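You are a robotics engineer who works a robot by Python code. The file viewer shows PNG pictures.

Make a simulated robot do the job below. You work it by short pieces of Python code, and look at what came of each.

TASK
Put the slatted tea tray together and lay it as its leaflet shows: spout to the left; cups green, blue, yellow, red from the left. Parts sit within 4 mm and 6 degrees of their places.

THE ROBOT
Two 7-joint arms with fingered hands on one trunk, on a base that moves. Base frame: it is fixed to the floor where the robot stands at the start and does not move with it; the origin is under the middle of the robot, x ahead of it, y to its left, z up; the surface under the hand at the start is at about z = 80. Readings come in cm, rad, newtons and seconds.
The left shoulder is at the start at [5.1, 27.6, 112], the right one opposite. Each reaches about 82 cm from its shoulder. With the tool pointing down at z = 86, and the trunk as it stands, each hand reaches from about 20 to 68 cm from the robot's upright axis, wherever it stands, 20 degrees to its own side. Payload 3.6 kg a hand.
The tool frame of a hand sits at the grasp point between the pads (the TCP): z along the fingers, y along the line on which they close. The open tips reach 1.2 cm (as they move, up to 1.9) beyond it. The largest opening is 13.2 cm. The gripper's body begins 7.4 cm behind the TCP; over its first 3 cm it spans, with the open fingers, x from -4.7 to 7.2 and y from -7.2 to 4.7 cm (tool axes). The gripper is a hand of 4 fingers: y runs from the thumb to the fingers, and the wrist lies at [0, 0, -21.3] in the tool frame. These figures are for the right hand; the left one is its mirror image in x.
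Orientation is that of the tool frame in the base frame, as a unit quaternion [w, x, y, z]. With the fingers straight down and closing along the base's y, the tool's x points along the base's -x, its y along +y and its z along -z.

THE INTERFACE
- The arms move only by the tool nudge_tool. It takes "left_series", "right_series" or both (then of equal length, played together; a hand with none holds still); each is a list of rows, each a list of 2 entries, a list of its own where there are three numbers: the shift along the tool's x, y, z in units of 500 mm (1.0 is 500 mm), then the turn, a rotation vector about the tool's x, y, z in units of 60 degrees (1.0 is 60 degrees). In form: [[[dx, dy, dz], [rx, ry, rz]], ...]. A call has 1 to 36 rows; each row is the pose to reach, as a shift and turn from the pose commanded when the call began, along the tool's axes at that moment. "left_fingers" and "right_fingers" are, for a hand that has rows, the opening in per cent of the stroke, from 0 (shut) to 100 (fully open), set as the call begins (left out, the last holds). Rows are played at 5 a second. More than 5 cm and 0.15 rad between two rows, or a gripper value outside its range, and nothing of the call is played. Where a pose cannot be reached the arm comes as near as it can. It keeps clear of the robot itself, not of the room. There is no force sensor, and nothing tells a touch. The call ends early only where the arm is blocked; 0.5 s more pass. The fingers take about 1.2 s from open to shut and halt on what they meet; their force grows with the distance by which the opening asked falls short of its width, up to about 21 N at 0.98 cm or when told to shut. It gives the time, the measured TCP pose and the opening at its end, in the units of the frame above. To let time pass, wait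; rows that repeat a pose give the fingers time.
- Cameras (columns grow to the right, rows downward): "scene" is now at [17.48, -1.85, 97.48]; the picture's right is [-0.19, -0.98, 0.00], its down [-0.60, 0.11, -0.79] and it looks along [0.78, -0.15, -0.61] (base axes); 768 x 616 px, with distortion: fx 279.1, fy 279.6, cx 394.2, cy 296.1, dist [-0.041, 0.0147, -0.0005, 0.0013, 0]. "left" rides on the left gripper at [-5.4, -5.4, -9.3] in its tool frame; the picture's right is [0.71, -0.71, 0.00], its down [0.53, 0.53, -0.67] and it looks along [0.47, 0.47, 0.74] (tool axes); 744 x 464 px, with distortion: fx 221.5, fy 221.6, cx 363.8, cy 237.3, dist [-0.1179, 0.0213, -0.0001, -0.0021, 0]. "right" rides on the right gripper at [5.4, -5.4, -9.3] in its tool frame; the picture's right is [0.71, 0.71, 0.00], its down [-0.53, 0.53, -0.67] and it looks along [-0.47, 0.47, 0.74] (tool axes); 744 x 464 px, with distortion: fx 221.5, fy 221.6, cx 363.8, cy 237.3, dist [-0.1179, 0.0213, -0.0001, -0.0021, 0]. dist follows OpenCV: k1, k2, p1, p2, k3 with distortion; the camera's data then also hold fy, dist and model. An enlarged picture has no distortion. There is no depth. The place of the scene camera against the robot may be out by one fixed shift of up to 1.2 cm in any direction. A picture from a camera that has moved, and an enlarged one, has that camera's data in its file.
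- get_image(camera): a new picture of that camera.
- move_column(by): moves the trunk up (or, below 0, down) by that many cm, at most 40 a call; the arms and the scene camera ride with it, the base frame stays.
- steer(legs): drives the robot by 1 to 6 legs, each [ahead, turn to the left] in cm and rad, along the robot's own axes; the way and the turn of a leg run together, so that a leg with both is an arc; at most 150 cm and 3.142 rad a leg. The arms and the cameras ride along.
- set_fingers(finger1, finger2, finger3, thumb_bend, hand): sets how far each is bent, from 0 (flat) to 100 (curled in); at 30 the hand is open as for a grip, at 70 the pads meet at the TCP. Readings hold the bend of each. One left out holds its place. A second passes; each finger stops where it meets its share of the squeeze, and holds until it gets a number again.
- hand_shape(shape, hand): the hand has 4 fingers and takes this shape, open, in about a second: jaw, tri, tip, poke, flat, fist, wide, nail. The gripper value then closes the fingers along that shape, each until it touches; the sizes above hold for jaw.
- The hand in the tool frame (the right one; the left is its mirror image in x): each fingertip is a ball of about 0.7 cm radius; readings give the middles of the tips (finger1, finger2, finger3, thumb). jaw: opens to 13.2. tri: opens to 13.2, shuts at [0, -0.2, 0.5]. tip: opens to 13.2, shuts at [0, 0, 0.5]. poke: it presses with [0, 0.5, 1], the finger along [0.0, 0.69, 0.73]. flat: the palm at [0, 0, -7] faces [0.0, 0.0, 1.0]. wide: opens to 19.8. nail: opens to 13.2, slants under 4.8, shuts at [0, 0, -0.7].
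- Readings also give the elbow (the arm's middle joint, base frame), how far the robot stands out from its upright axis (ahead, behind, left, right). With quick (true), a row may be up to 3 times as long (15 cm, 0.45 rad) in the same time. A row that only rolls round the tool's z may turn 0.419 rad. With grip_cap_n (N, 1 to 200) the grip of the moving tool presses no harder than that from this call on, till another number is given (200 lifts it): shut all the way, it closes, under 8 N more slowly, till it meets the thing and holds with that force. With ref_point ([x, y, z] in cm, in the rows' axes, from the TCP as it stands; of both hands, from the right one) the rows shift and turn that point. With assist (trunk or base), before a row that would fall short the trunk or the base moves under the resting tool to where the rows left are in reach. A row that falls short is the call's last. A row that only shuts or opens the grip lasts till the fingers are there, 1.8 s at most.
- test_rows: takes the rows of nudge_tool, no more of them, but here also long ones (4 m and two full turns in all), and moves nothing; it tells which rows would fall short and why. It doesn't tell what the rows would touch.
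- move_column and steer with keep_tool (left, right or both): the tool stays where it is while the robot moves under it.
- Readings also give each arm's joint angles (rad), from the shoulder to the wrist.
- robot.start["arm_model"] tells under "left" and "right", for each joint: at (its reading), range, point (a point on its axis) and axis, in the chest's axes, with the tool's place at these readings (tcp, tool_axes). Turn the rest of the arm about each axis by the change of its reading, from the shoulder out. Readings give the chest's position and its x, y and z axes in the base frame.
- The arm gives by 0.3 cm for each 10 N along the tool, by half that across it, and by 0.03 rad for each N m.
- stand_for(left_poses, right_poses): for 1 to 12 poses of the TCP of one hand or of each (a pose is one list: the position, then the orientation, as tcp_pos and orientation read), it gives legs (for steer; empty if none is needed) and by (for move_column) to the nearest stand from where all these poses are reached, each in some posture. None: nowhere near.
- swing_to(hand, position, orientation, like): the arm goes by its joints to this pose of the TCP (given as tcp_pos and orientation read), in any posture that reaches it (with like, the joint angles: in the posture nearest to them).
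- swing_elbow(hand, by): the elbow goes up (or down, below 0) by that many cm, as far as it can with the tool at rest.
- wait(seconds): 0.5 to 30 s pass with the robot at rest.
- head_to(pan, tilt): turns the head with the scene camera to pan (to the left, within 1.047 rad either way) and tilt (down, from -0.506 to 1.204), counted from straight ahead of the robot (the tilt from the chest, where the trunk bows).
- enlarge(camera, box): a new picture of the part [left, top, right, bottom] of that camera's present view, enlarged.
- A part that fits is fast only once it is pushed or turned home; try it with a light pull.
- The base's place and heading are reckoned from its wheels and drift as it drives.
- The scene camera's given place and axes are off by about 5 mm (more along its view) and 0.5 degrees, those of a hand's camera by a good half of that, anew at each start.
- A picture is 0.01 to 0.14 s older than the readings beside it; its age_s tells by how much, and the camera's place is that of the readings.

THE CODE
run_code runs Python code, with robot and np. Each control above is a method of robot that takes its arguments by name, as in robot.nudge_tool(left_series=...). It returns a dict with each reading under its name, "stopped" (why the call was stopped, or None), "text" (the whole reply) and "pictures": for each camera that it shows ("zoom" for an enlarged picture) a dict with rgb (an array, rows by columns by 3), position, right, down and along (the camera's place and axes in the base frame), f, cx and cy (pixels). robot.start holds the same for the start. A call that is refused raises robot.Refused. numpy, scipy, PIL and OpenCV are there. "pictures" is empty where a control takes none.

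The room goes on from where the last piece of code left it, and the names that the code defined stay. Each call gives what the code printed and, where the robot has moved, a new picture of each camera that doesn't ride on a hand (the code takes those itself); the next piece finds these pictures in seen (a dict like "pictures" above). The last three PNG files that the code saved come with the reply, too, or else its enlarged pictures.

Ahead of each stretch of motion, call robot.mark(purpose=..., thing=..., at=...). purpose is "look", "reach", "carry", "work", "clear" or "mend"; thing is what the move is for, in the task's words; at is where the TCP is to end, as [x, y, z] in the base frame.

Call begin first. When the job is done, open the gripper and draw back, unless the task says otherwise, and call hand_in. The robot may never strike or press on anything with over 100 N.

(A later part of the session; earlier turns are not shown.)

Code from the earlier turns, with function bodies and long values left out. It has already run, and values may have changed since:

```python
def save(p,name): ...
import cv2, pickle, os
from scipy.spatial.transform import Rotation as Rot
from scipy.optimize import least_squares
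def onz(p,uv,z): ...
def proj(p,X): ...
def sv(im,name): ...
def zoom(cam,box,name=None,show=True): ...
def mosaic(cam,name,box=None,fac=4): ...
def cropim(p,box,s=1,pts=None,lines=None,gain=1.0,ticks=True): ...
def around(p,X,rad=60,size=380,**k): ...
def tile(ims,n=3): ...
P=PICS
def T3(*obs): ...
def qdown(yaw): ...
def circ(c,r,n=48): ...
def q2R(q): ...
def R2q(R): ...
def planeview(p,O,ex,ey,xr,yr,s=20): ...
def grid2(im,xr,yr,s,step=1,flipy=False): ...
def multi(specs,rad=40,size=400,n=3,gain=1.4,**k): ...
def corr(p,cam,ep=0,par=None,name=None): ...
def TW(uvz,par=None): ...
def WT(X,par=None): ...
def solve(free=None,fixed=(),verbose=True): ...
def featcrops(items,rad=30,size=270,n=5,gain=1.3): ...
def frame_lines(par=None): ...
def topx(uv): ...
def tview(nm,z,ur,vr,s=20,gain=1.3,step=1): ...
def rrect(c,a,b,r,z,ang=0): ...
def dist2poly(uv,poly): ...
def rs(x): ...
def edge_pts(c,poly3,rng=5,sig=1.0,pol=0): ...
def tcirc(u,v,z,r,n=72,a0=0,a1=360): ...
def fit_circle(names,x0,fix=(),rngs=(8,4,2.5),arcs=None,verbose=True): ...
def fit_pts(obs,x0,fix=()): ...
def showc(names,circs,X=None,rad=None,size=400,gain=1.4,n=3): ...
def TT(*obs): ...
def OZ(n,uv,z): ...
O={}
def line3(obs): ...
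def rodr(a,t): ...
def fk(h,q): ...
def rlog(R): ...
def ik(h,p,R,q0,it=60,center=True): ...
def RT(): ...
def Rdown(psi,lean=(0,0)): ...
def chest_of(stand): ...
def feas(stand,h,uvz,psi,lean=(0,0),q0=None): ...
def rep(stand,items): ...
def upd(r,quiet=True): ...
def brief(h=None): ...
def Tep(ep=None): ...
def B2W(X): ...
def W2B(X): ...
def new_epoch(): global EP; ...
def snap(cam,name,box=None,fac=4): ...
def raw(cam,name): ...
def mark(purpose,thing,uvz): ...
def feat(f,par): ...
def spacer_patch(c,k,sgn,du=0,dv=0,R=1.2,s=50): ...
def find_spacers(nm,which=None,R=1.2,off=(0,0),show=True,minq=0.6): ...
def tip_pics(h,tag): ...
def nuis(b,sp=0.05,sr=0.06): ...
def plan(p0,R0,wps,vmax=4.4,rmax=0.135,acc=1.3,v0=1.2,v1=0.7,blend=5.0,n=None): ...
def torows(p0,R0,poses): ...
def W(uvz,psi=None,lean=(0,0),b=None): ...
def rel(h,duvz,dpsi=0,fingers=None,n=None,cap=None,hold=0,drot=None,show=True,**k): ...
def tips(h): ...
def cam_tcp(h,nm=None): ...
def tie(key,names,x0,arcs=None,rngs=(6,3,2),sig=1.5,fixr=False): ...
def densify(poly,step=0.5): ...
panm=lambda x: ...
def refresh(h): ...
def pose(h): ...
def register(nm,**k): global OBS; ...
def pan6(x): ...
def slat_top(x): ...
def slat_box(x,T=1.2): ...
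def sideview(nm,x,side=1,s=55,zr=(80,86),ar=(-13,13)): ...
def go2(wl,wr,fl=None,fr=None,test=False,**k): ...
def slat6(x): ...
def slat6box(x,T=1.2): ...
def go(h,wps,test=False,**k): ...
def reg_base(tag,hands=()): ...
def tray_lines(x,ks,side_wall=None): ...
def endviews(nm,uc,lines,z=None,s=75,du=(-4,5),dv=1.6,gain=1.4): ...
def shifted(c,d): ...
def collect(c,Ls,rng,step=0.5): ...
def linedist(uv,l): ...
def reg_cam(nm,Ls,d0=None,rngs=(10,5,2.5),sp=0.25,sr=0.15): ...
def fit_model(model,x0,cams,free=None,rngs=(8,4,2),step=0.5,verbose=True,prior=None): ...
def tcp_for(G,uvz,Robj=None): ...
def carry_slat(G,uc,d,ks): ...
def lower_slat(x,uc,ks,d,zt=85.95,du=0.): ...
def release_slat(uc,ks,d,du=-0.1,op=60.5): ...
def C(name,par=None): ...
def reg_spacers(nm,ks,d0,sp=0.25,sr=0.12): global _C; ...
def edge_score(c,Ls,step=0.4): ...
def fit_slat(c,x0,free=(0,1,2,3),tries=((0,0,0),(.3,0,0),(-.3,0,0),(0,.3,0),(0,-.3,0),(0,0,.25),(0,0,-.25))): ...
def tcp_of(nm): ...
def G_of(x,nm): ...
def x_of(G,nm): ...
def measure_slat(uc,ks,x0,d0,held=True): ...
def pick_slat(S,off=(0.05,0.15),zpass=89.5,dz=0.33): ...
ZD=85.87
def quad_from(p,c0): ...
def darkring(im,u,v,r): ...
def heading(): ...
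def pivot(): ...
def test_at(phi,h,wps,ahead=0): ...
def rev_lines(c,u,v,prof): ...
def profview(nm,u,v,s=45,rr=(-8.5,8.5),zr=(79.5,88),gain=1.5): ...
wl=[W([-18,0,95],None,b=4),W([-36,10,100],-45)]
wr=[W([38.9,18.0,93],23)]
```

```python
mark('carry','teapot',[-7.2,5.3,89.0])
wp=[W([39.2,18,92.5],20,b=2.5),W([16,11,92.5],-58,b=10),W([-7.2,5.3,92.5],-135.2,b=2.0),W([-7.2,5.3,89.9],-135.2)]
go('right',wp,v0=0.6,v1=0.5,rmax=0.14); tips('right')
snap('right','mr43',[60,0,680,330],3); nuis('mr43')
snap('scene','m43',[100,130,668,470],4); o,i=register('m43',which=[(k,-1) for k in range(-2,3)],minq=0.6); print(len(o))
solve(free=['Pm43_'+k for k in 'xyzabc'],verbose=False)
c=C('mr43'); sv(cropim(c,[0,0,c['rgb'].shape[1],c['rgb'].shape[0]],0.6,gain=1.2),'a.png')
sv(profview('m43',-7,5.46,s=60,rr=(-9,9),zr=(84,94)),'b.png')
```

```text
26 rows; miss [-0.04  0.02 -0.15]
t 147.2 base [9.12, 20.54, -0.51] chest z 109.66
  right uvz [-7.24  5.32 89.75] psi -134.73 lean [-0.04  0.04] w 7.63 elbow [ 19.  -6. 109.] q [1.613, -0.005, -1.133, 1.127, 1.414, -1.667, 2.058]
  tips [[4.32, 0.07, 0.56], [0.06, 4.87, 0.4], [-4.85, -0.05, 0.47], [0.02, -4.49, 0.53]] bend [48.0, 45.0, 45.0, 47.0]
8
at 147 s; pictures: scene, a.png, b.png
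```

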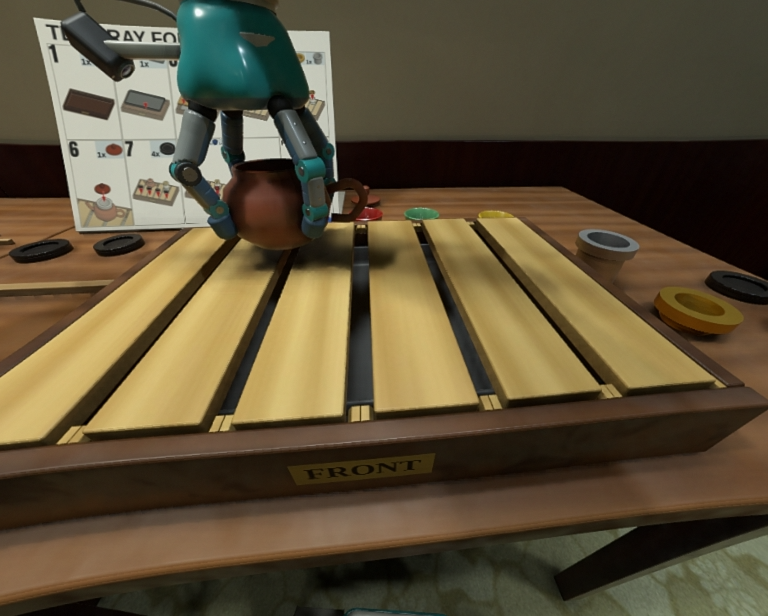

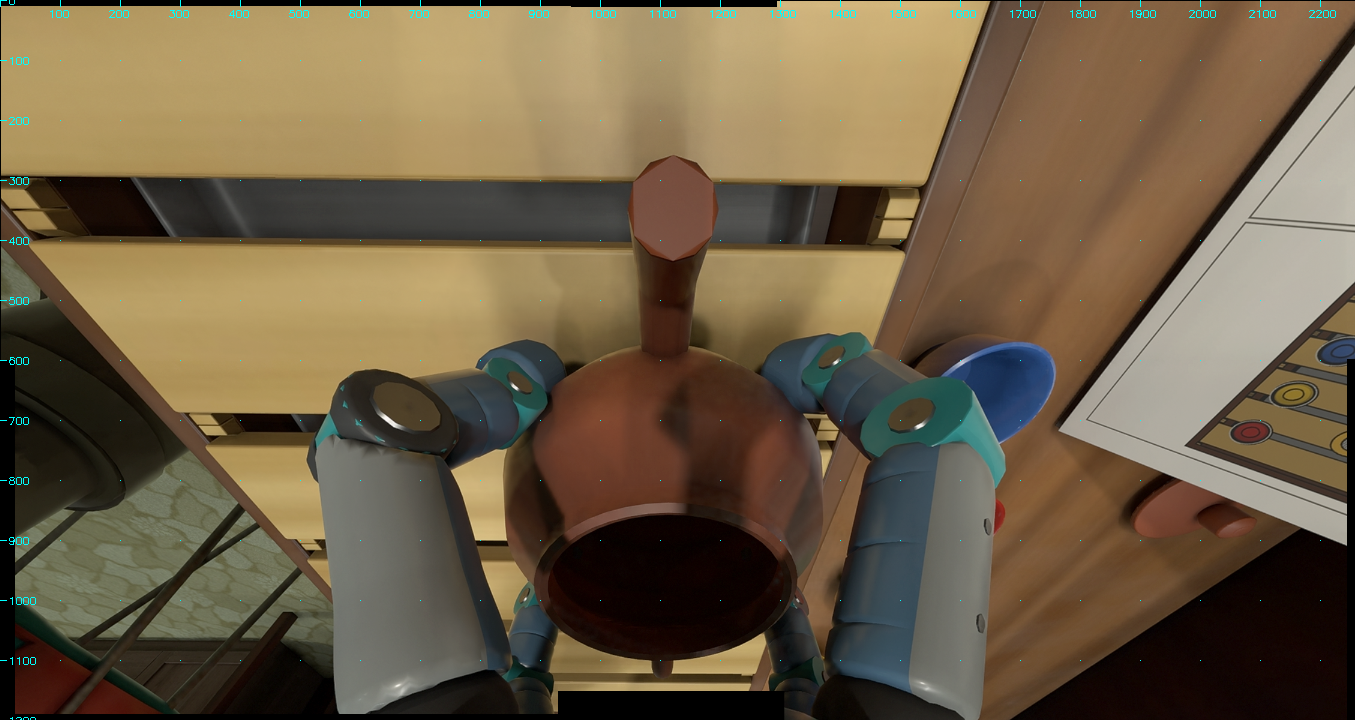

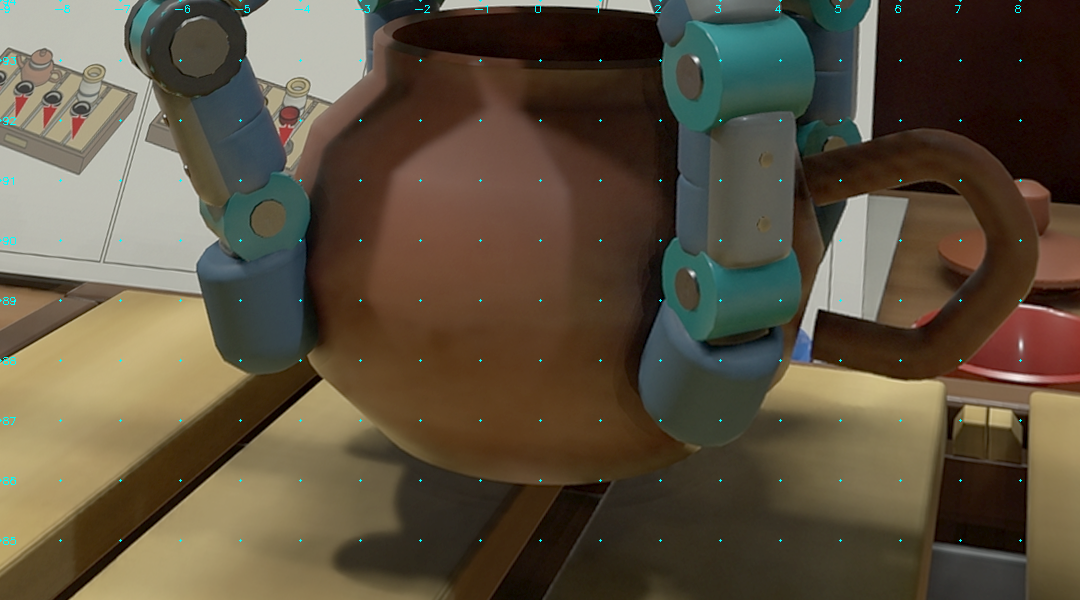

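```python
def ring(x,r,dz=0,n=72,a0=0,a1=360):
    a=np.radians(np.linspace(a0,a1,n+1)); R=Rot.from_euler('xy',[x[3],x[4]],degrees=True).as_matrix()
    return TW(np.c_[r*np.cos(a),r*np.sin(a),np.full(n+1,dz)]@R.T+x[:3])
ch,dR,ims=reg_spacers('mr43',[-2],np.array([0.,0.2,0,0,0,0]))
sv(tile(ims,2),'b.png')
cs=C('m43')
def fit_ring_pts(obs,x0,r,free=(0,1,2,3,4)):
    x=np.array(x0,float); fr=list(free)
    def rs(y):
        z=x.copy(); z[fr]=y
        return np.concatenate([dist2poly(uv,proj(c,ring(z,r,n=120))) for c,uv in obs]+[z[3:5]/3])
    q=least_squares(rs,x[fr],loss='soft_l1'); x[fr]=q.x; print(np.round(x,2),np.round(q.fun,1)); return x
xp=fit_ring_pts([(ch,[(889,975),(1113,838),(1328,975),(1107,1100),(960,873),(1270,878)])],[-6.8,5.4,93.3,0,0],2.95,free=(0,1,2))
xp=fit_model(lambda x:[ring(x,2.95),ring(x,2.65)],xp,[ch,cs],rngs=(7,4,2),step=0.25,prior={3:(0,2),4:(0,2)})
def showr(c,Ls,size=420,gain=1.6,pad=0.7):
    uv=proj(c,np.vstack(Ls)); lo,hi=uv.min(0),uv.max(0); m=np.round((lo+hi)/2); rr=int((hi-lo).max()*pad)+6
    return cropim(c,[m[0]-rr,m[1]-rr,m[0]+rr,m[1]+rr],size/(2*rr),lines=Ls,gain=gain)
Ls=[ring(xp,2.95),ring(xp,2.65)]
sv(tile([showr(ch,Ls,600),showr(cs,Ls,600)],2),'a.png')
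print('spout',WT(onz(ch,(1122,348),xp[2]-0.5)),'handle',WT(onz(ch,(1104,1125),xp[2]-2.2)))
```

```text
mr43 camera offset [ 0.23  0.2  -0.04  0.02 -0.01 -0.03] marks 4 res 0.4
[-6.88  5.54 93.45  0.    0.  ] [ 0.9 -1.5  0.1 -3.6 -0.3  0.8  0.   0. ]
[-6.92  5.55 93.45 -0.89  1.04] inl 174/197
spout [-14.007   5.518  92.951] handle [ 1.414  5.603 91.251]
at 147 s; pictures: b.png, a.png
```

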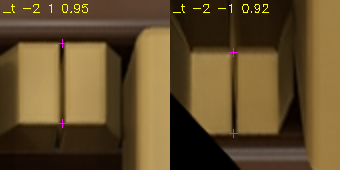

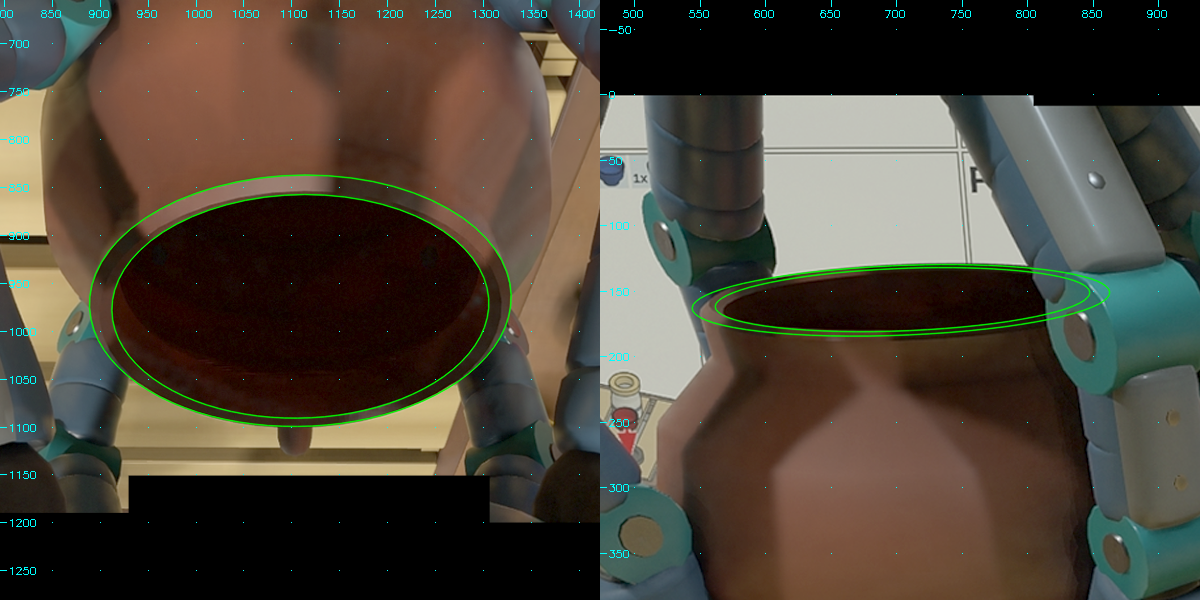

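```python
rel('right',[-0.05,-0.03,-1.42],drot=[0.7,-0.8,-0.2],n=4,v0=0.5,v1=0.2,acc=0.3); tips('right')
snap('right','mr44',[60,0,680,330],3); ch,dR,ims=reg_spacers('mr44',[-2],dR)
snap('scene','m44',[100,130,668,470],4); o,i=register('m44',which=[(k,-1) for k in range(-2,3)],minq=0.6); solve(free=['Pm44_'+k for k in 'xyzabc'],verbose=False); cs=C('m44')
xp=fit_model(lambda x:[ring(x,2.95),ring(x,2.65)],[-7,5.47,92.05,0,0],[ch,cs],rngs=(12,5,2),step=0.25,prior={3:(0,2),4:(0,2)})
Ls=[ring(xp,2.95),ring(xp,2.65)]
sv(tile([showr(ch,Ls,450),showr(cs,Ls+[tcirc(-7,5.46,ZD,2.6)],450)],2),'a.png')
```

```text
4 rows; miss [-0.01 -0.07  0.15]
t 148.5 base [9.12, 20.54, -0.51] chest z 109.67
  right uvz [-7.3   5.22 88.48] psi -135.25 lean [-1.1  -0.86] w 7.65 elbow [ 19.  -6. 108.] q [1.599, -0.019, -1.157, 1.124, 1.389, -1.656, 2.073]
  tips [[4.32, 0.07, 0.56], [0.06, 4.87, 0.4], [-4.85, -0.05, 0.47], [0.02, -4.49, 0.53]] bend [48.0, 45.0, 45.0, 47.0]
mr44 camera offset [ 0.29  0.2   0.1   0.01 -0.01 -0.  ] marks 2 res 0.3
[-6.93  5.36 92.18  0.18 -0.78] inl 125/163
at 149 s; pictures: scene, a.png
```

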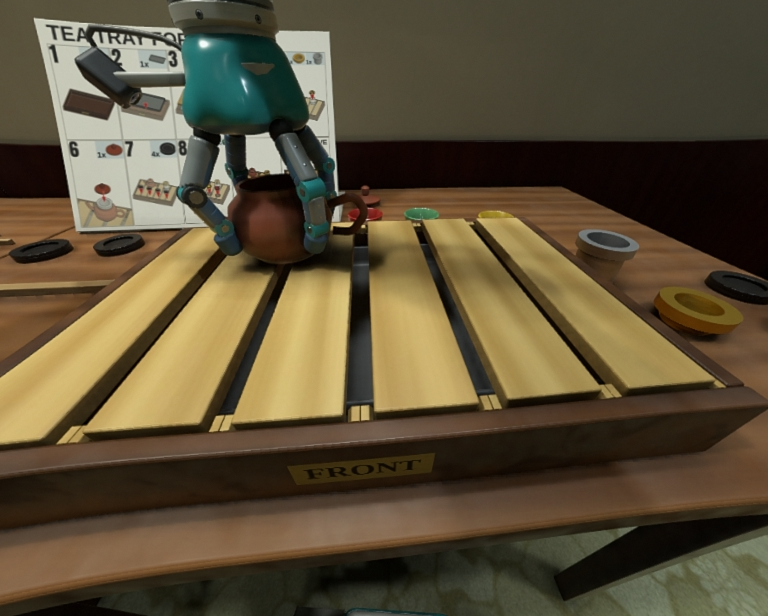

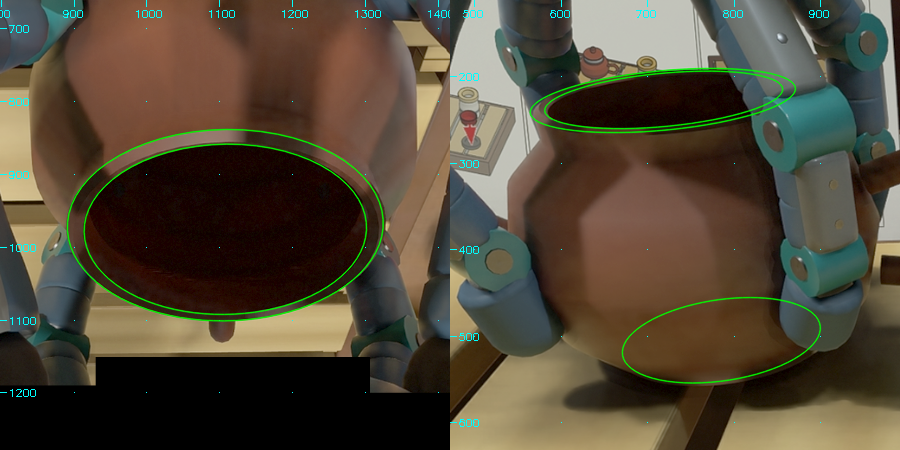

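```python
mark('clear','teapot',[-7.3,5.2,97])
rel('right',[0,0,0],fingers=56,n=1,show=False); tips('right')
mark('reach','jug',[43.3,-6,86])
p=WT(pose('right')[0])
go('right',[W([p[0],p[1],97.5],-135,b=2.5),W([25,4,97],None,b=12),W([43.3,-6,93.5],-135)],v0=0.8)
snap('right','mr45',[60,0,680,330],3); nuis('mr45')
snap('scene','m45',[100,130,668,470],4); o,i=register('m45',minq=0.8); solve(free=['Pm45_'+k for k in 'xyzabc'],verbose=False); cs=C('m45'); print(len(o))
xp=fit_model(lambda x:[ring(x,2.95),ring(x,2.65)],[-6.93,5.4,92.1,0,0],[cs],free=[0,2],rngs=(8,4,2),step=0.25)
sv(tview('mr45',87.3,(34,52),(-14,6),36,step=1),'a.png')
sv(profview('m45',-7,5.46,s=50,rr=(-9,9),zr=(84,94)),'b.png')
```

```text
tips [[6.17, -0.03, 0.52], [0.02, 6.1, 0.57], [-6.15, -0.01, 0.66], [0.0, -6.19, 0.46]] bend [36.0, 36.0, 36.0, 37.0]
18 rows; miss [-0.06 -0.06 -0.03]
t 154.0 base [9.12, 20.54, -0.51] chest z 109.61
  right uvz [43.24 -6.06 93.47] psi -134.76 lean [0.04 0.18] w 11.15 elbow [ 58. -31. 116.] q [1.08, 1.627, -0.935, 2.117, 1.737, -1.522, 1.414]
12
[-6.87  5.4  92.09  0.    0.  ] inl 63/83
at 154 s; pictures: scene, a.png, b.png
```

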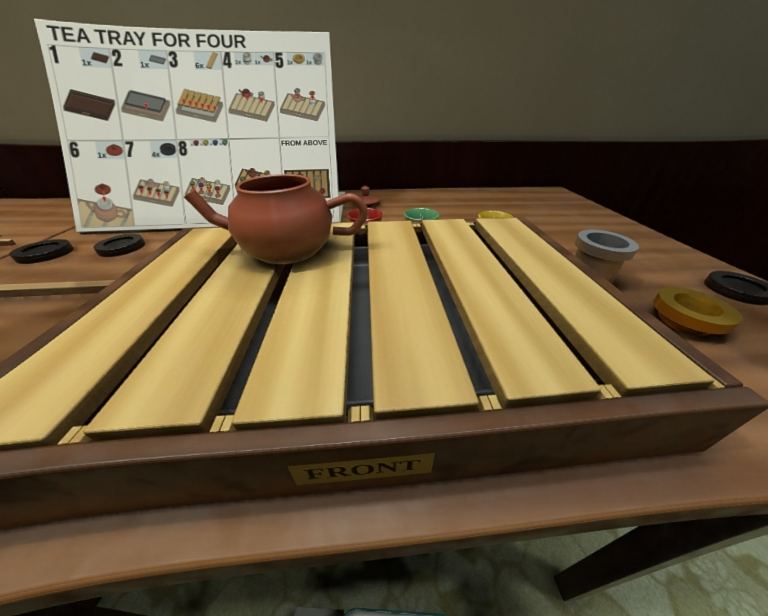

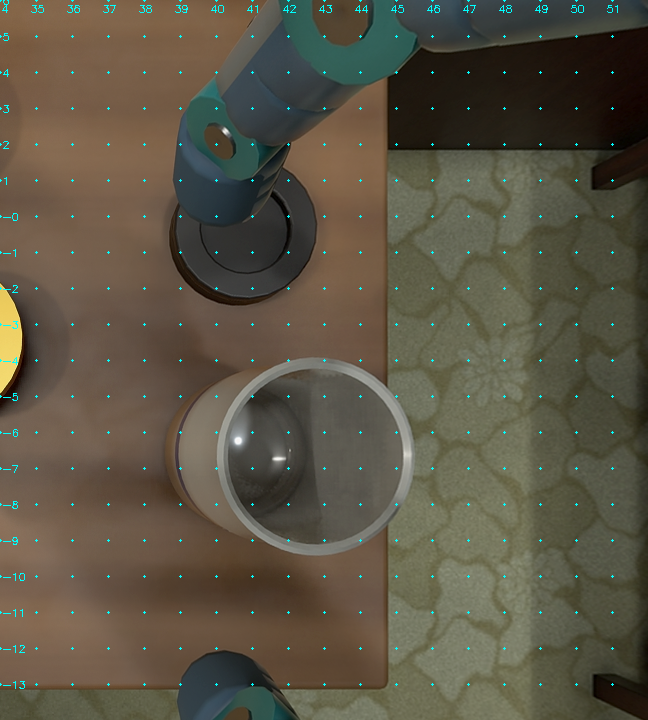

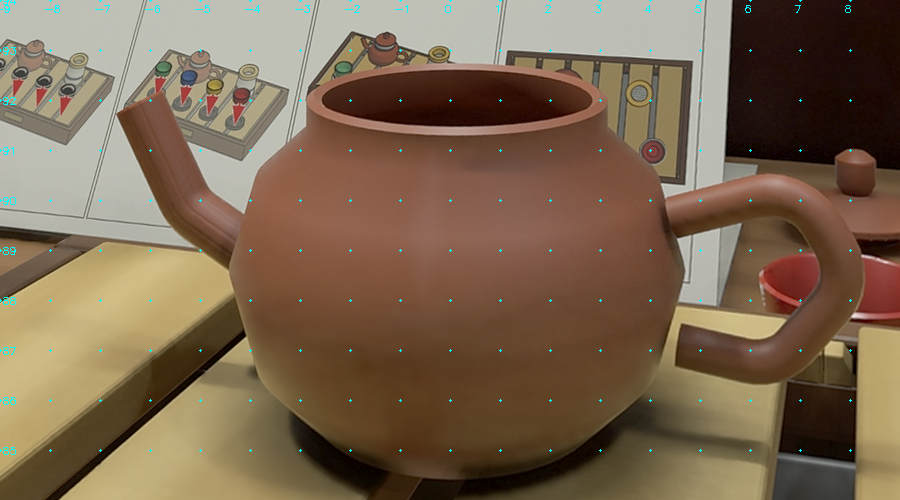

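```python
def ringfit(cams,x0,radii,free=(0,1,2),rngs=(10,4,2),dzs=None,verbose=True):
    dzs=dzs or [0]*len(radii)
    return fit_model(lambda x:[ring(x,r+x[5],dz) for r,dz in zip(radii,dzs)],np.r_[x0,np.zeros(6-len(x0))],cams,free=free,rngs=rngs,step=0.25,prior={3:(0,2),4:(0,2)},verbose=verbose)
xj=ringfit(['mr45'],[42.75,-6.68,87.3],[2.73,2.45],free=(0,1,5),rngs=(4,2))
xj2=ringfit(['mr45','m1'],[42.8,-6.6,87.4],[2.73,2.45],free=(0,1,2,5),rngs=(12,5,2))
sv(tile([showr(C(n),[ring(xj2,2.73+xj2[5]),ring(xj2,2.45+xj2[5])],400) for n in('mr45','m1')],2),'a.png')
```

```text
[42.75 -6.66 87.3   0.    0.    0.01] inl 111/128
[42.56 -6.65 87.73  0.    0.   -0.07] inl 160/173
at 154 s; pictures: a.png
```

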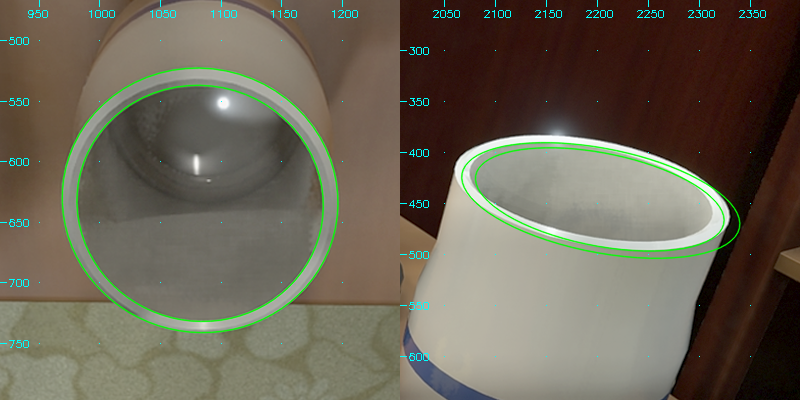

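```python
def grip(h,cap=12):
    rel(h,[0,0,0],fingers=0,n=1,cap=cap,show=False); t=tips(h); p,R=pose(h)
    sg=np.sign(t[0][0]); c=np.array([(t[0][0]+t[2][0])/2,(t[1][1]+t[3][1])/2,0]); r=(abs(t[0][0]-t[2][0])+abs(t[1][1]-t[3][1]))/4
    print('  tcp',np.round(WT(p),2),'centre by tips',np.round(WT(p+R@c),2),'tip radius %.2f'%r); return c
go('right',[W([42.7,-6.65,86.7],-135)],fingers=42,v1=0.4)
cj=grip('right',14); zpick=WT(pose('right')[0])[2]
snap('right','mr46',[180,60,550,330],3)
xj=ringfit(['mr46'],[42.5,-6.65,87.8],[2.66,2.38],free=(0,1,2),rngs=(25,8,2))
sv(showr(C('mr46'),[ring(xj,2.66),ring(xj,2.38)],400),'a.png')
```

```text
5 rows; miss [ 0.03 -0.04 -0.27]
t 155.4 base [9.12, 20.54, -0.51] chest z 109.62
  right uvz [42.73 -6.69 86.43] psi -135.26 lean [-0.01 -0.21] w 8.31 elbow [ 58. -31. 114.] q [0.946, 1.58, -1.004, 2.157, 1.573, -1.377, 1.471]
  tips [[3.24, -0.04, 0.45], [-0.06, 3.29, 0.5], [-3.01, 0.03, 0.41], [0.04, -2.92, 0.5]] bend [55.0, 55.0, 56.0, 56.0]
  tcp [42.74 -6.71 86.4 ] centre by tips [42.79 -6.5  86.4 ] tip radius 3.12
[42.56 -6.6  87.66  0.    0.    0.  ] inl 109/125
at 157 s; pictures: scene, a.png
```

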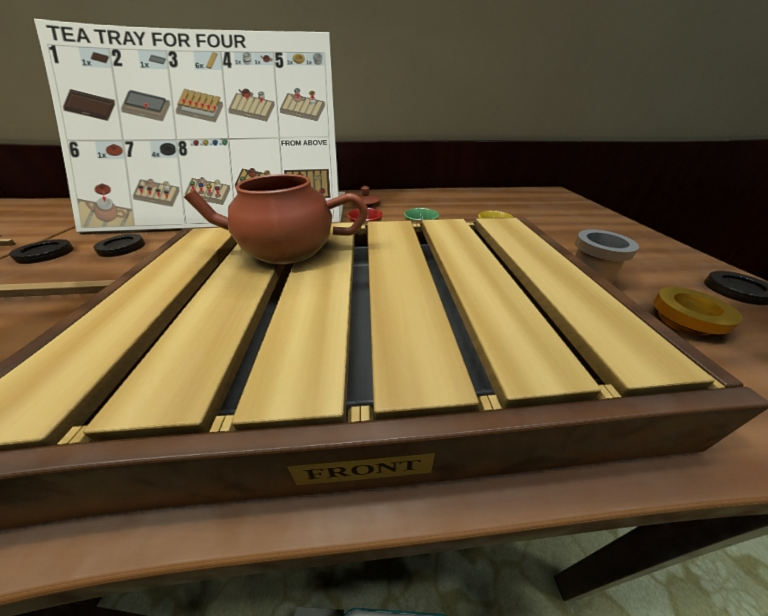

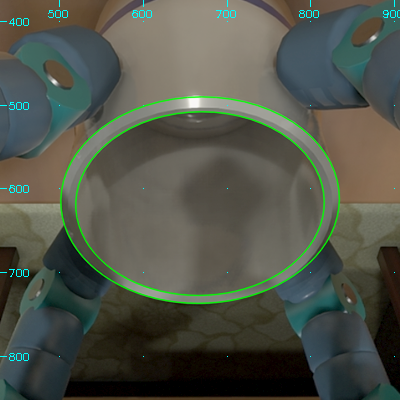

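```python
mark('carry','jug',[9.83,5.15,92.05])
go('right',[W([42.7,-6.7,95],-135,b=2.5),W([9.83,5.15,95],-135,b=2.0),W([9.83,5.15,92.9],-135)],v0=0.6,v1=0.5); tips('right')
def look_both(tag,h,ks,d0,box=[100,130,668,470]):
    n='m'+h[0]+tag; snap(h,n,[40,0,700,330],3); ch,d,ims=reg_spacers(n,ks,d0)
    m='m'+tag; snap('scene',m,box,4); o,i=register(m,which=[(k,-1) for k in range(-2,3)],minq=0.8); solve(free=['P%s_%s'%(m,k) for k in 'xyzabc'],verbose=False)
    return ch,C(m),d,ims
ch,cs,dR,ims=look_both('47','right',[1,2],dR)
p=WT(pose('right')[0]); x0=p+[-0.18,0.11,1.26]+dR[:3]
xh=ringfit([ch],x0,[2.66,2.38],free=(0,1,2),rngs=(20,6,2))
xj=ringfit([ch,cs],xh,[2.66,2.38],free=(0,1,2,3,4),rngs=(8,4,2))
Ls=[ring(xj,2.66),ring(xj,2.38)]
sv(tile([showr(ch,Ls,400),showr(cs,Ls+[ring(xj,3.0,-6)],400),cv2.resize(tile(ims,2),(400,400))],3),'a.png')
```

```text
14 rows; miss [0.17 0.21 0.31]
t 160.6 base [9.12, 20.54, -0.51] chest z 109.66
  right uvz [10.    5.36 93.21] psi -134.80 lean [-0.13 -0.1 ] w 4.79 elbow [ 36.  -6. 111.] q [1.518, 0.541, -1.129, 1.655, 1.552, -1.7, 2.047]
  tips [[3.24, -0.04, 0.45], [-0.06, 3.29, 0.5], [-3.01, 0.03, 0.41], [0.04, -2.92, 0.5]] bend [55.0, 55.0, 56.0, 56.0]
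mr47 camera offset [ 0.33  0.34 -0.    0.01 -0.01  0.06] marks 6 res 0.7
[10.19  5.78 94.42  0.    0.    0.  ] inl 93/114
[10.14  5.78 94.48 -0.36  0.09  0.  ] inl 107/161
at 161 s; pictures: scene, a.png
```

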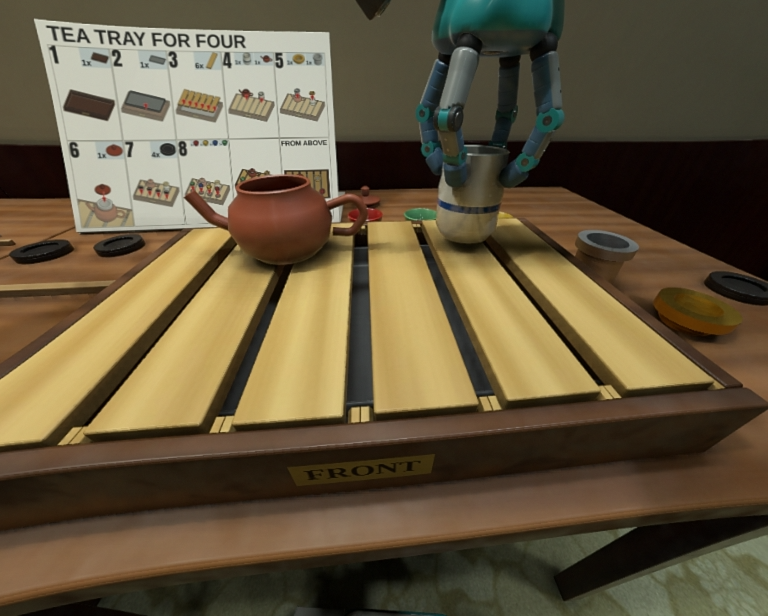

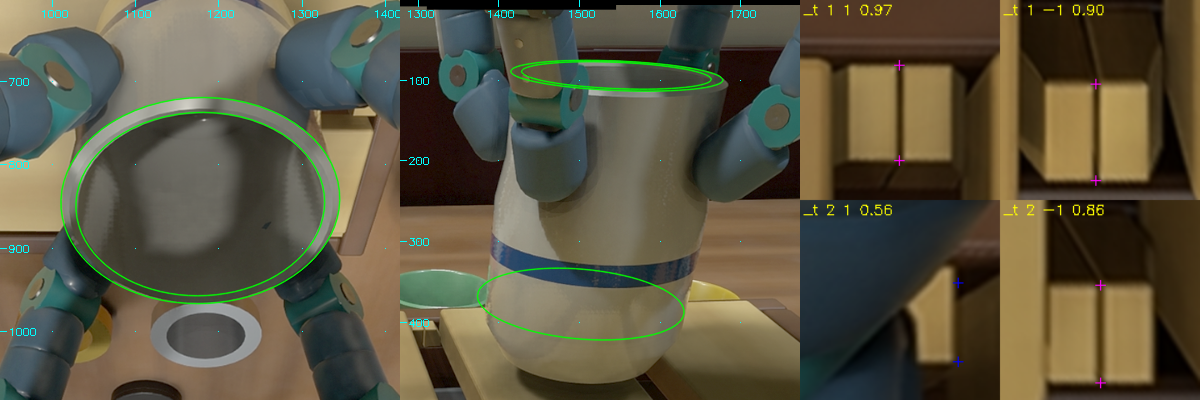

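```python
def setdown(h,dxy,dz,n=4,drot=None):
    p0,R0=pose(h); R1=R0 if drot is None else Rot.from_rotvec(RT()@np.radians(drot)).as_matrix()@R0
    fz={3:[0.3,0.75,1],4:[0.2,0.55,0.85,1],5:[0.1,0.35,0.65,0.88,1]}[n]; fx=[0.8]+[1]*(n-1)
    poses=[(p0+RT()@np.r_[a*np.array(dxy),b*dz],R1) for a,b in zip(fx,fz)]
    upd(robot.nudge_tool(**{h+'_series':torows(p0,R0,poses)})); print('miss',np.round(RT().T@(pose(h)[0]-poses[-1][0]),2)); brief(h)
setdown('right',[-0.32,-0.32],-1.13)
ch,cs,dR,ims=look_both('48','right',[1],dR)
xh=ringfit([ch],[9.9,5.46,93.3],[2.66,2.38],free=(0,1,2),rngs=(20,6,2))
xs=ringfit([cs],xh,[2.66,2.38],free=(0,2),rngs=(8,4,2))
Ls=[ring(xh,2.66),ring(xh,2.38)]
sv(tile([showr(ch,Ls,400),showr(cs,Ls+[tcirc(9.9,5.46,ZD,2.0)],400)],2),'a.png')
```

```text
miss [-0.18 -0.03  0.09]
t 161.9 base [9.12, 20.54, -0.51] chest z 109.72
  right uvz [ 9.5   5.01 92.17] psi -134.76 lean [-0.03 -0.22] w 4.79 elbow [ 36.  -6. 110.] q [1.504, 0.527, -1.14, 1.662, 1.532, -1.686, 2.061]
mr48 camera offset [ 0.37  0.39 -0.02  0.03 -0.01 -0.  ] marks 4 res 0.6
[ 9.72  5.48 93.42  0.    0.    0.  ] inl 97/118
[ 9.68  5.48 93.5   0.    0.    0.  ] inl 36/55
at 162 s; pictures: scene, a.png
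```

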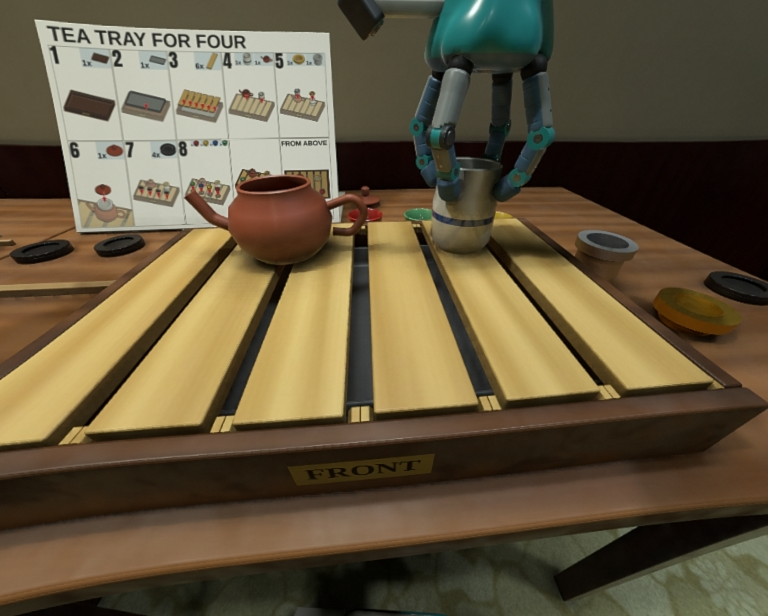

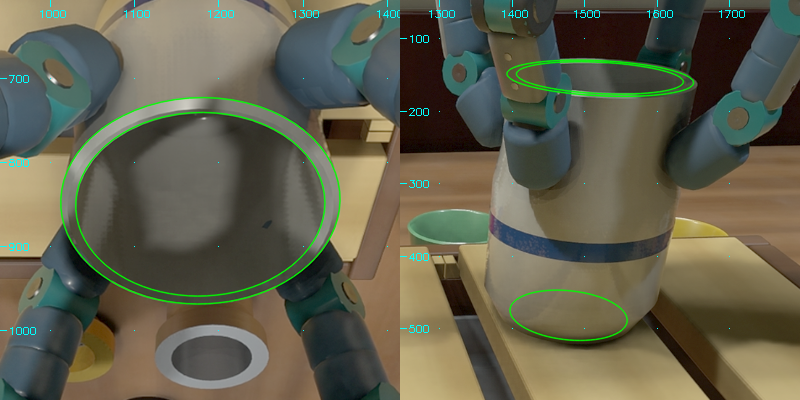

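```python
rel('right',[0.13,0,-0.08],n=1)
mark('clear','jug',[9.7,5.1,97])
rel('right',[0,0,0],fingers=40,n=1,show=False); tips('right')
p=WT(pose('right')[0]); I=O['inf']; mark('reach','infuser',[27.3,6.3,85.1])
go('right',[W([p[0],p[1],96.8],-135,b=1.5),W([19,6,96.8],None,b=4),W([27.3,6.3,92],-135,b=3),W([27.3,6.3,88.5],-135)],v0=0.7)
snap('right','mr49',[120,0,620,330],3)
xi=ringfit(['mr49'],[27.15,6.25,85.2],[2.94,2.05],free=(0,1,2),rngs=(25,8,2))
snap('scene','m49',[330,130,720,470],4); o,i=register('m49',which=[(k,-1) for k in range(-2,3)],minq=0.8); solve(free=['Pm49_'+k for k in 'xyzabc'],verbose=False); cs=C('m49')
xj=ringfit([cs],[9.85,5.47,93.35],[2.66,2.38],free=(0,2),rngs=(6,3,2))
sv(tile([showr(C('mr49'),[ring(xi,2.94),ring(xi,2.05)],400),showr(cs,[ring(xj,2.66),ring(xj,2.38),tcirc(9.9,5.46,ZD,2.0)],400)],2),'a.png')
sv(tile([profview('m1',27.5,6.6,s=60,rr=(-4,4),zr=(78.5,87)),profview('m1',31.57,-1.98,s=60,rr=(-4,4),zr=(78,86.5))],2),'b.png')
```

```text
1 rows; miss [-0.08 -0.02  0.07]
t 162.6 base [9.12, 20.54, -0.51] chest z 109.72
  right uvz [ 9.55  5.   92.16] psi -134.74 lean [ 0.04 -0.3 ] w 4.79 elbow [ 36.  -6. 110.] q [1.503, 0.531, -1.14, 1.665, 1.531, -1.684, 2.061]
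  tips [[4.61, -0.04, 0.5], [0.03, 4.67, 0.62], [-4.59, 0.02, 0.51], [0.02, -4.66, 0.45]] bend [46.0, 46.0, 46.0, 46.0]
10 rows; miss [-0.26 -0.2   0.06]
t 166.4 base [9.12, 20.54, -0.51] chest z 109.68
  right uvz [27.04  6.1  88.56] psi -135.29 lean [0.02 0.32] w 7.82 elbow [ 49. -13. 109.] q [1.283, 0.939, -1.089, 1.775, 1.504, -1.628, 1.728]
[27.17  6.27 85.24  0.    0.    0.  ] inl 76/117
[ 9.84  5.47 93.38  0.    0.    0.  ] inl 63/71
at 166 s; pictures: scene, a.png, b.png
```

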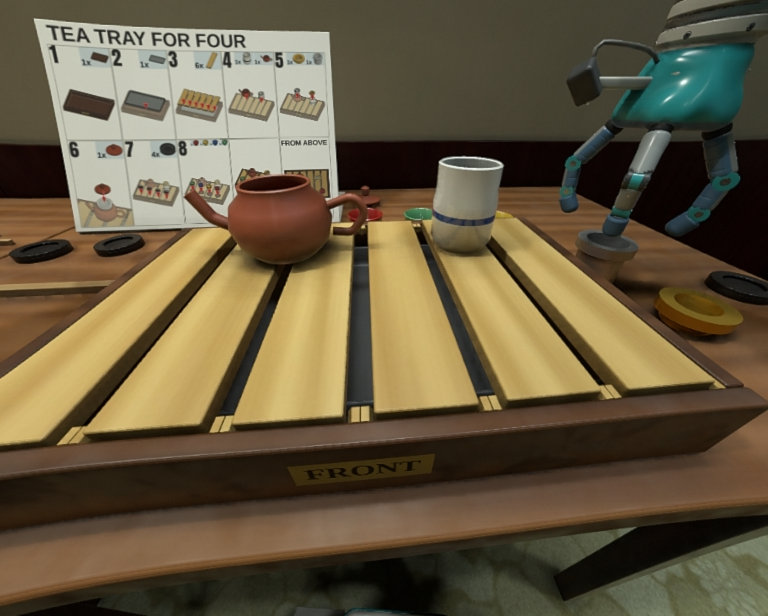

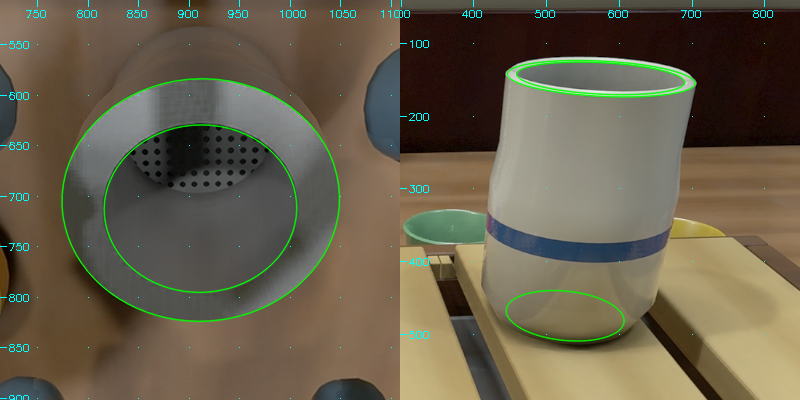

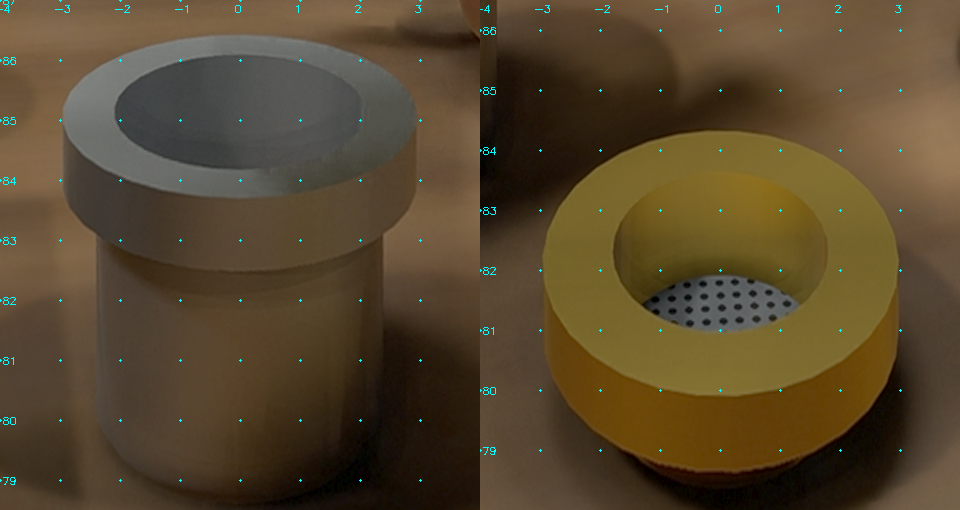

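```python
go('right',[W([27.35,6.3,85.25],-135)],v1=0.4)
ci=grip('right',12); p=WT(pose('right')[0]); zpick=p[2]
snap('right','mr50',[180,60,550,330],3)
xi=ringfit(['mr50'],[27.17,6.27,85.24],[2.94,2.05],free=(0,1,2),rngs=(15,6,2)); oi=xi[:3]-p; print('offset',oi)
T=np.array([-6.92,5.4])-[0.27,0.22]-oi[:2]; zh=zpick+92.65-80.2
mark('carry','infuser',[T[0],T[1],93.3])
go('right',[W([p[0],p[1],100.3],-135,b=4),W([T[0],T[1],100.3],-135,b=1.8),W([T[0],T[1],zh],-135)],v0=0.6,v1=0.5); tips('right')
ch,cs,dR,ims=look_both('51','right',[-2],np.array([0.27,0.22,0,0,0,0]),box=[100,40,668,470])
p=WT(pose('right')[0]); xh=ringfit([ch],p+oi+dR[:3],[2.94,2.05],free=(0,1,2),rngs=(15,6,2))
Ls=[ring(xh,2.94),ring(xh,2.94,-1.1),ring(xh,2.37,-5.0),ring(np.array([-6.9,5.4,92.09,0,0]),2.65),ring(np.array([-6.9,5.4,92.09,0,0]),2.95)]
sv(tile([showr(ch,Ls,600),showr(cs,Ls,600)],2),'a.png')
```

```text
3 rows; miss [ 0.07  0.15 -0.03]
t 167.4 base [9.12, 20.54, -0.51] chest z 109.68
  right uvz [27.42  6.45 85.22] psi -134.70 lean [-0.05 -0.12] w 7.82 elbow [ 49. -13. 107.] q [1.229, 0.923, -1.115, 1.758, 1.44, -1.573, 1.702]
  tips [[3.29, -0.04, 0.49], [0.06, 3.21, 0.6], [-3.27, 0.01, 0.54], [0.04, -3.19, 0.4]] bend [54.0, 54.0, 54.0, 55.0]
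  tcp [27.42  6.45 85.25] centre by tips [27.42  6.47 85.25] tip radius 3.24
[27.27  6.46 85.21  0.    0.    0.  ] inl 63/90
offset [-0.146  0.01  -0.04 ]
15 rows; miss [ 0.11 -0.1  -0.05]
t 172.4 base [9.12, 20.54, -0.51] chest z 109.52
  right uvz [-6.93  5.07 97.65] psi -135.12 lean [0.09 0.09] w 5.1 elbow [ 20.  -6. 116.] q [1.829, 0.079, -1.18, 1.119, 1.663, -1.67, 2.066]
  tips [[3.29, -0.04, 0.49], [0.03, 3.35, 0.41], [-3.22, 0.01, 0.51], [0.04, -3.19, 0.4]] bend [54.0, 54.0, 55.0, 55.0]
mr51 camera offset [ 0.19  0.37 -0.04  0.02 -0.01  0.01] marks 4 res 0.4
[-6.78  5.44 97.61  0.    0.    0.  ] inl 60/95
at 172 s; pictures: scene, a.png
```

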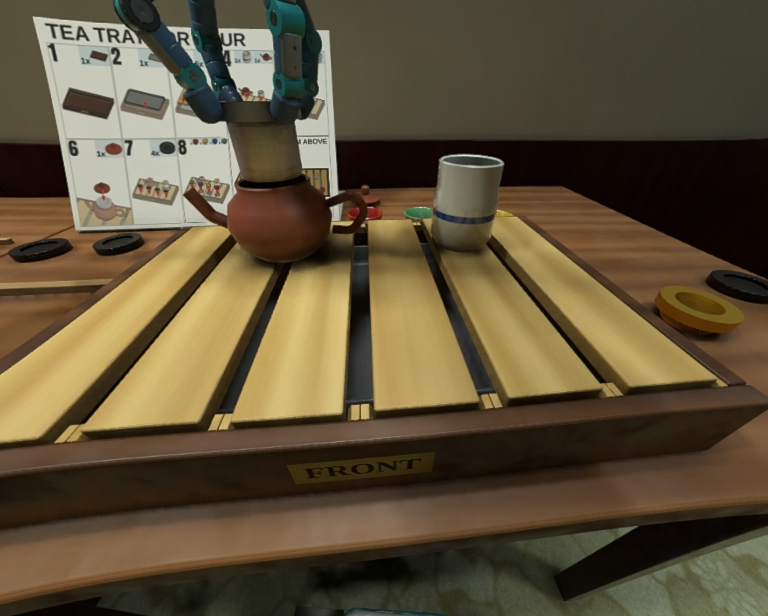

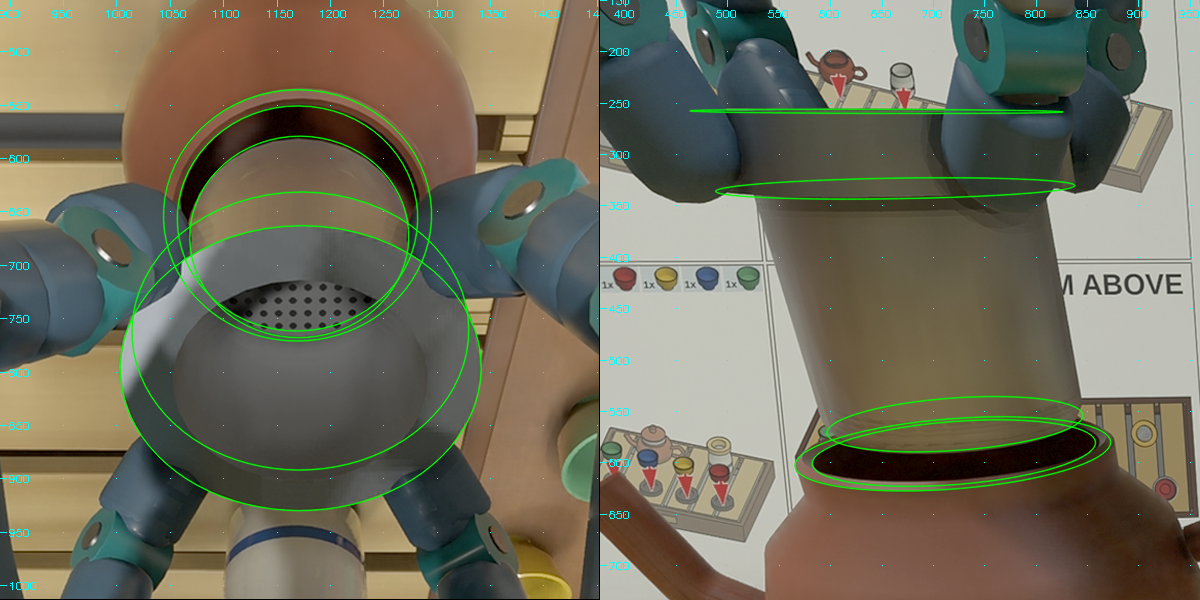

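```python
p0,R0=pose('right')
poses=[(p0+RT()@np.array([-0.1,-0.02,z]),R0) for z in[-0.25,-0.8,-1.7,-2.8,-3.7,-4.2,-4.4]]
upd(robot.nudge_tool(right_series=torows(p0,R0,poses))); brief('right'); tips('right')
ch,cs,dR,ims=look_both('52','right',[-2],dR,box=[100,40,668,470])
p=WT(pose('right')[0]); xh=ringfit([ch],p+oi+dR[:3],[2.94,2.05],free=(0,1,2),rngs=(15,6,2))
Ls=[ring(xh,2.94),ring(xh,2.94,-1.1),ring(np.array([-6.9,5.4,92.09,0,0]),2.95)]
sv(tile([showr(ch,Ls,450),showr(cs,Ls,450),showr(cs,[Ls[0]*1]+[tcirc(-6.9,5.4,ZD,2.6)],450)],3),'a.png')
```

```text
t 174.1 base [9.12, 20.54, -0.51] chest z 109.52
  right uvz [-7.04  4.98 93.28] psi -135.26 lean [0.12 0.09] w 5.1 elbow [ 20.  -6. 113.] q [1.754, 0.061, -1.223, 1.148, 1.609, -1.613, 2.082]
  tips [[3.29, -0.04, 0.49], [0.03, 3.35, 0.41], [-3.22, 0.01, 0.51], [0.04, -3.19, 0.4]] bend [54.0, 54.0, 55.0, 55.0]
mr52 camera offset [ 0.39  0.35  0.06  0.01 -0.01  0.11] marks 4 res 0.5
[-6.81  5.38 93.32  0.    0.    0.  ] inl 64/86
at 174 s; pictures: scene, a.png
```

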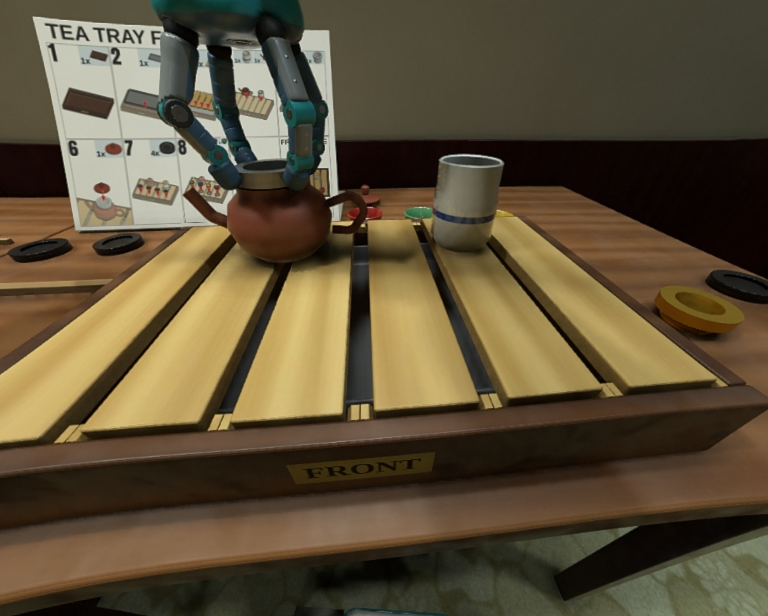

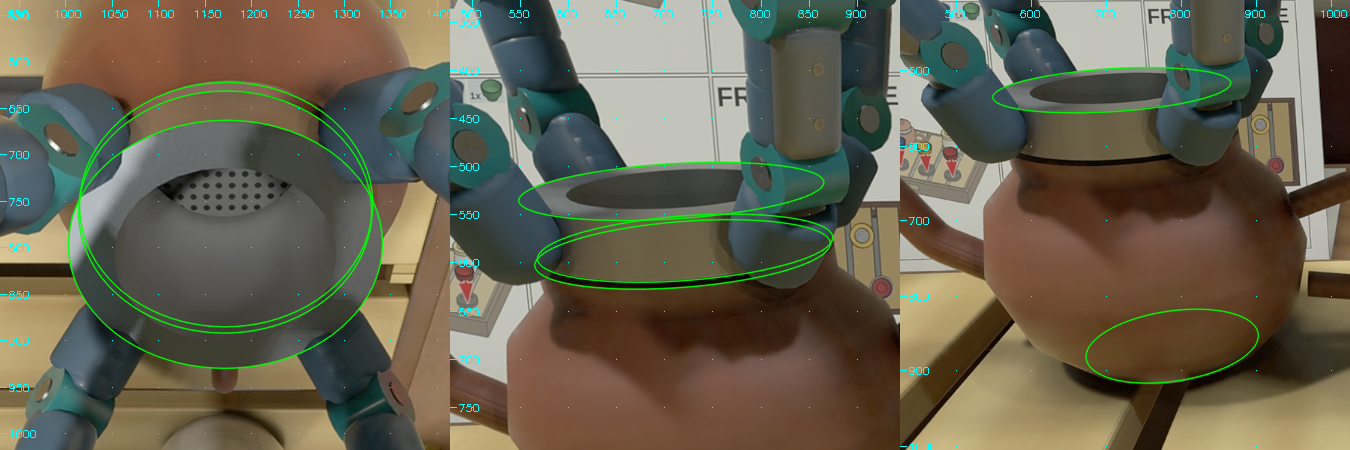

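```python
rel('right',[-0.1,0,-0.15],n=1,show=False)
mark('clear','infuser',[-7.1,5,97])
rel('right',[0,0,0],fingers=40,n=1,show=False)
p=WT(pose('right')[0]); mark('reach','strainer',[31.4,-2.3,82.45])
go('right',[W([p[0],p[1],97],-135,b=1.5),W([20,1,97],None,b=7),W([31.45,-2.3,90],-135,b=4),W([31.45,-2.3,82.5],-135)],v0=0.7,v1=0.4)
cs_=grip('right',12); p=WT(pose('right')[0]); zpick=p[2]
snap('right','mr53',[180,60,550,330],3)
xs=ringfit(['mr53'],[31.25,-2.3,82.4],[2.94,1.78],free=(0,1,2),rngs=(25,8,2)); os_=xs[:3]-p; print('offset',os_)
snap('scene','m53',[100,130,668,470],4); o,i=register('m53',which=[(k,-1) for k in range(-2,3)],minq=0.8); solve(free=['Pm53_'+k for k in 'xyzabc'],verbose=False); cs=C('m53')
xi=ringfit([cs],[-6.9,5.4,93.2],[2.94,2.05],free=(0,2),rngs=(6,3,2))
sv(tile([showr(C('mr53'),[ring(xs,2.94),ring(xs,1.78)],450),showr(cs,[ring(xi,2.94),ring(xi,2.05),tcirc(-6.9,5.4,ZD,2.6)],450)],2),'a.png')
```

```text
16 rows; miss [-0.18  0.05 -0.09]
t 179.5 base [9.12, 20.54, -0.51] chest z 109.85
  right uvz [31.27 -2.25 82.41] psi -134.99 lean [ 0.14 -0.17] w 7.86 elbow [ 54. -20. 108.] q [1.108, 1.18, -1.182, 2.1, 1.408, -1.436, 1.796]
  tips [[3.35, -0.08, 0.45], [-0.04, 3.47, 0.49], [-3.33, -0.03, 0.54], [0.0, -3.24, 0.45]] bend [54.0, 54.0, 54.0, 55.0]
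  tcp [31.3  -2.3  82.46] centre by tips [31.37 -2.21 82.46] tip radius 3.35
[31.2  -2.29 82.48  0.    0.    0.  ] inl 90/106
offset [-0.101  0.01   0.023]
[-6.9   5.4  93.17  0.    0.    0.  ] inl 113/124
at 181 s; pictures: scene, a.png
```

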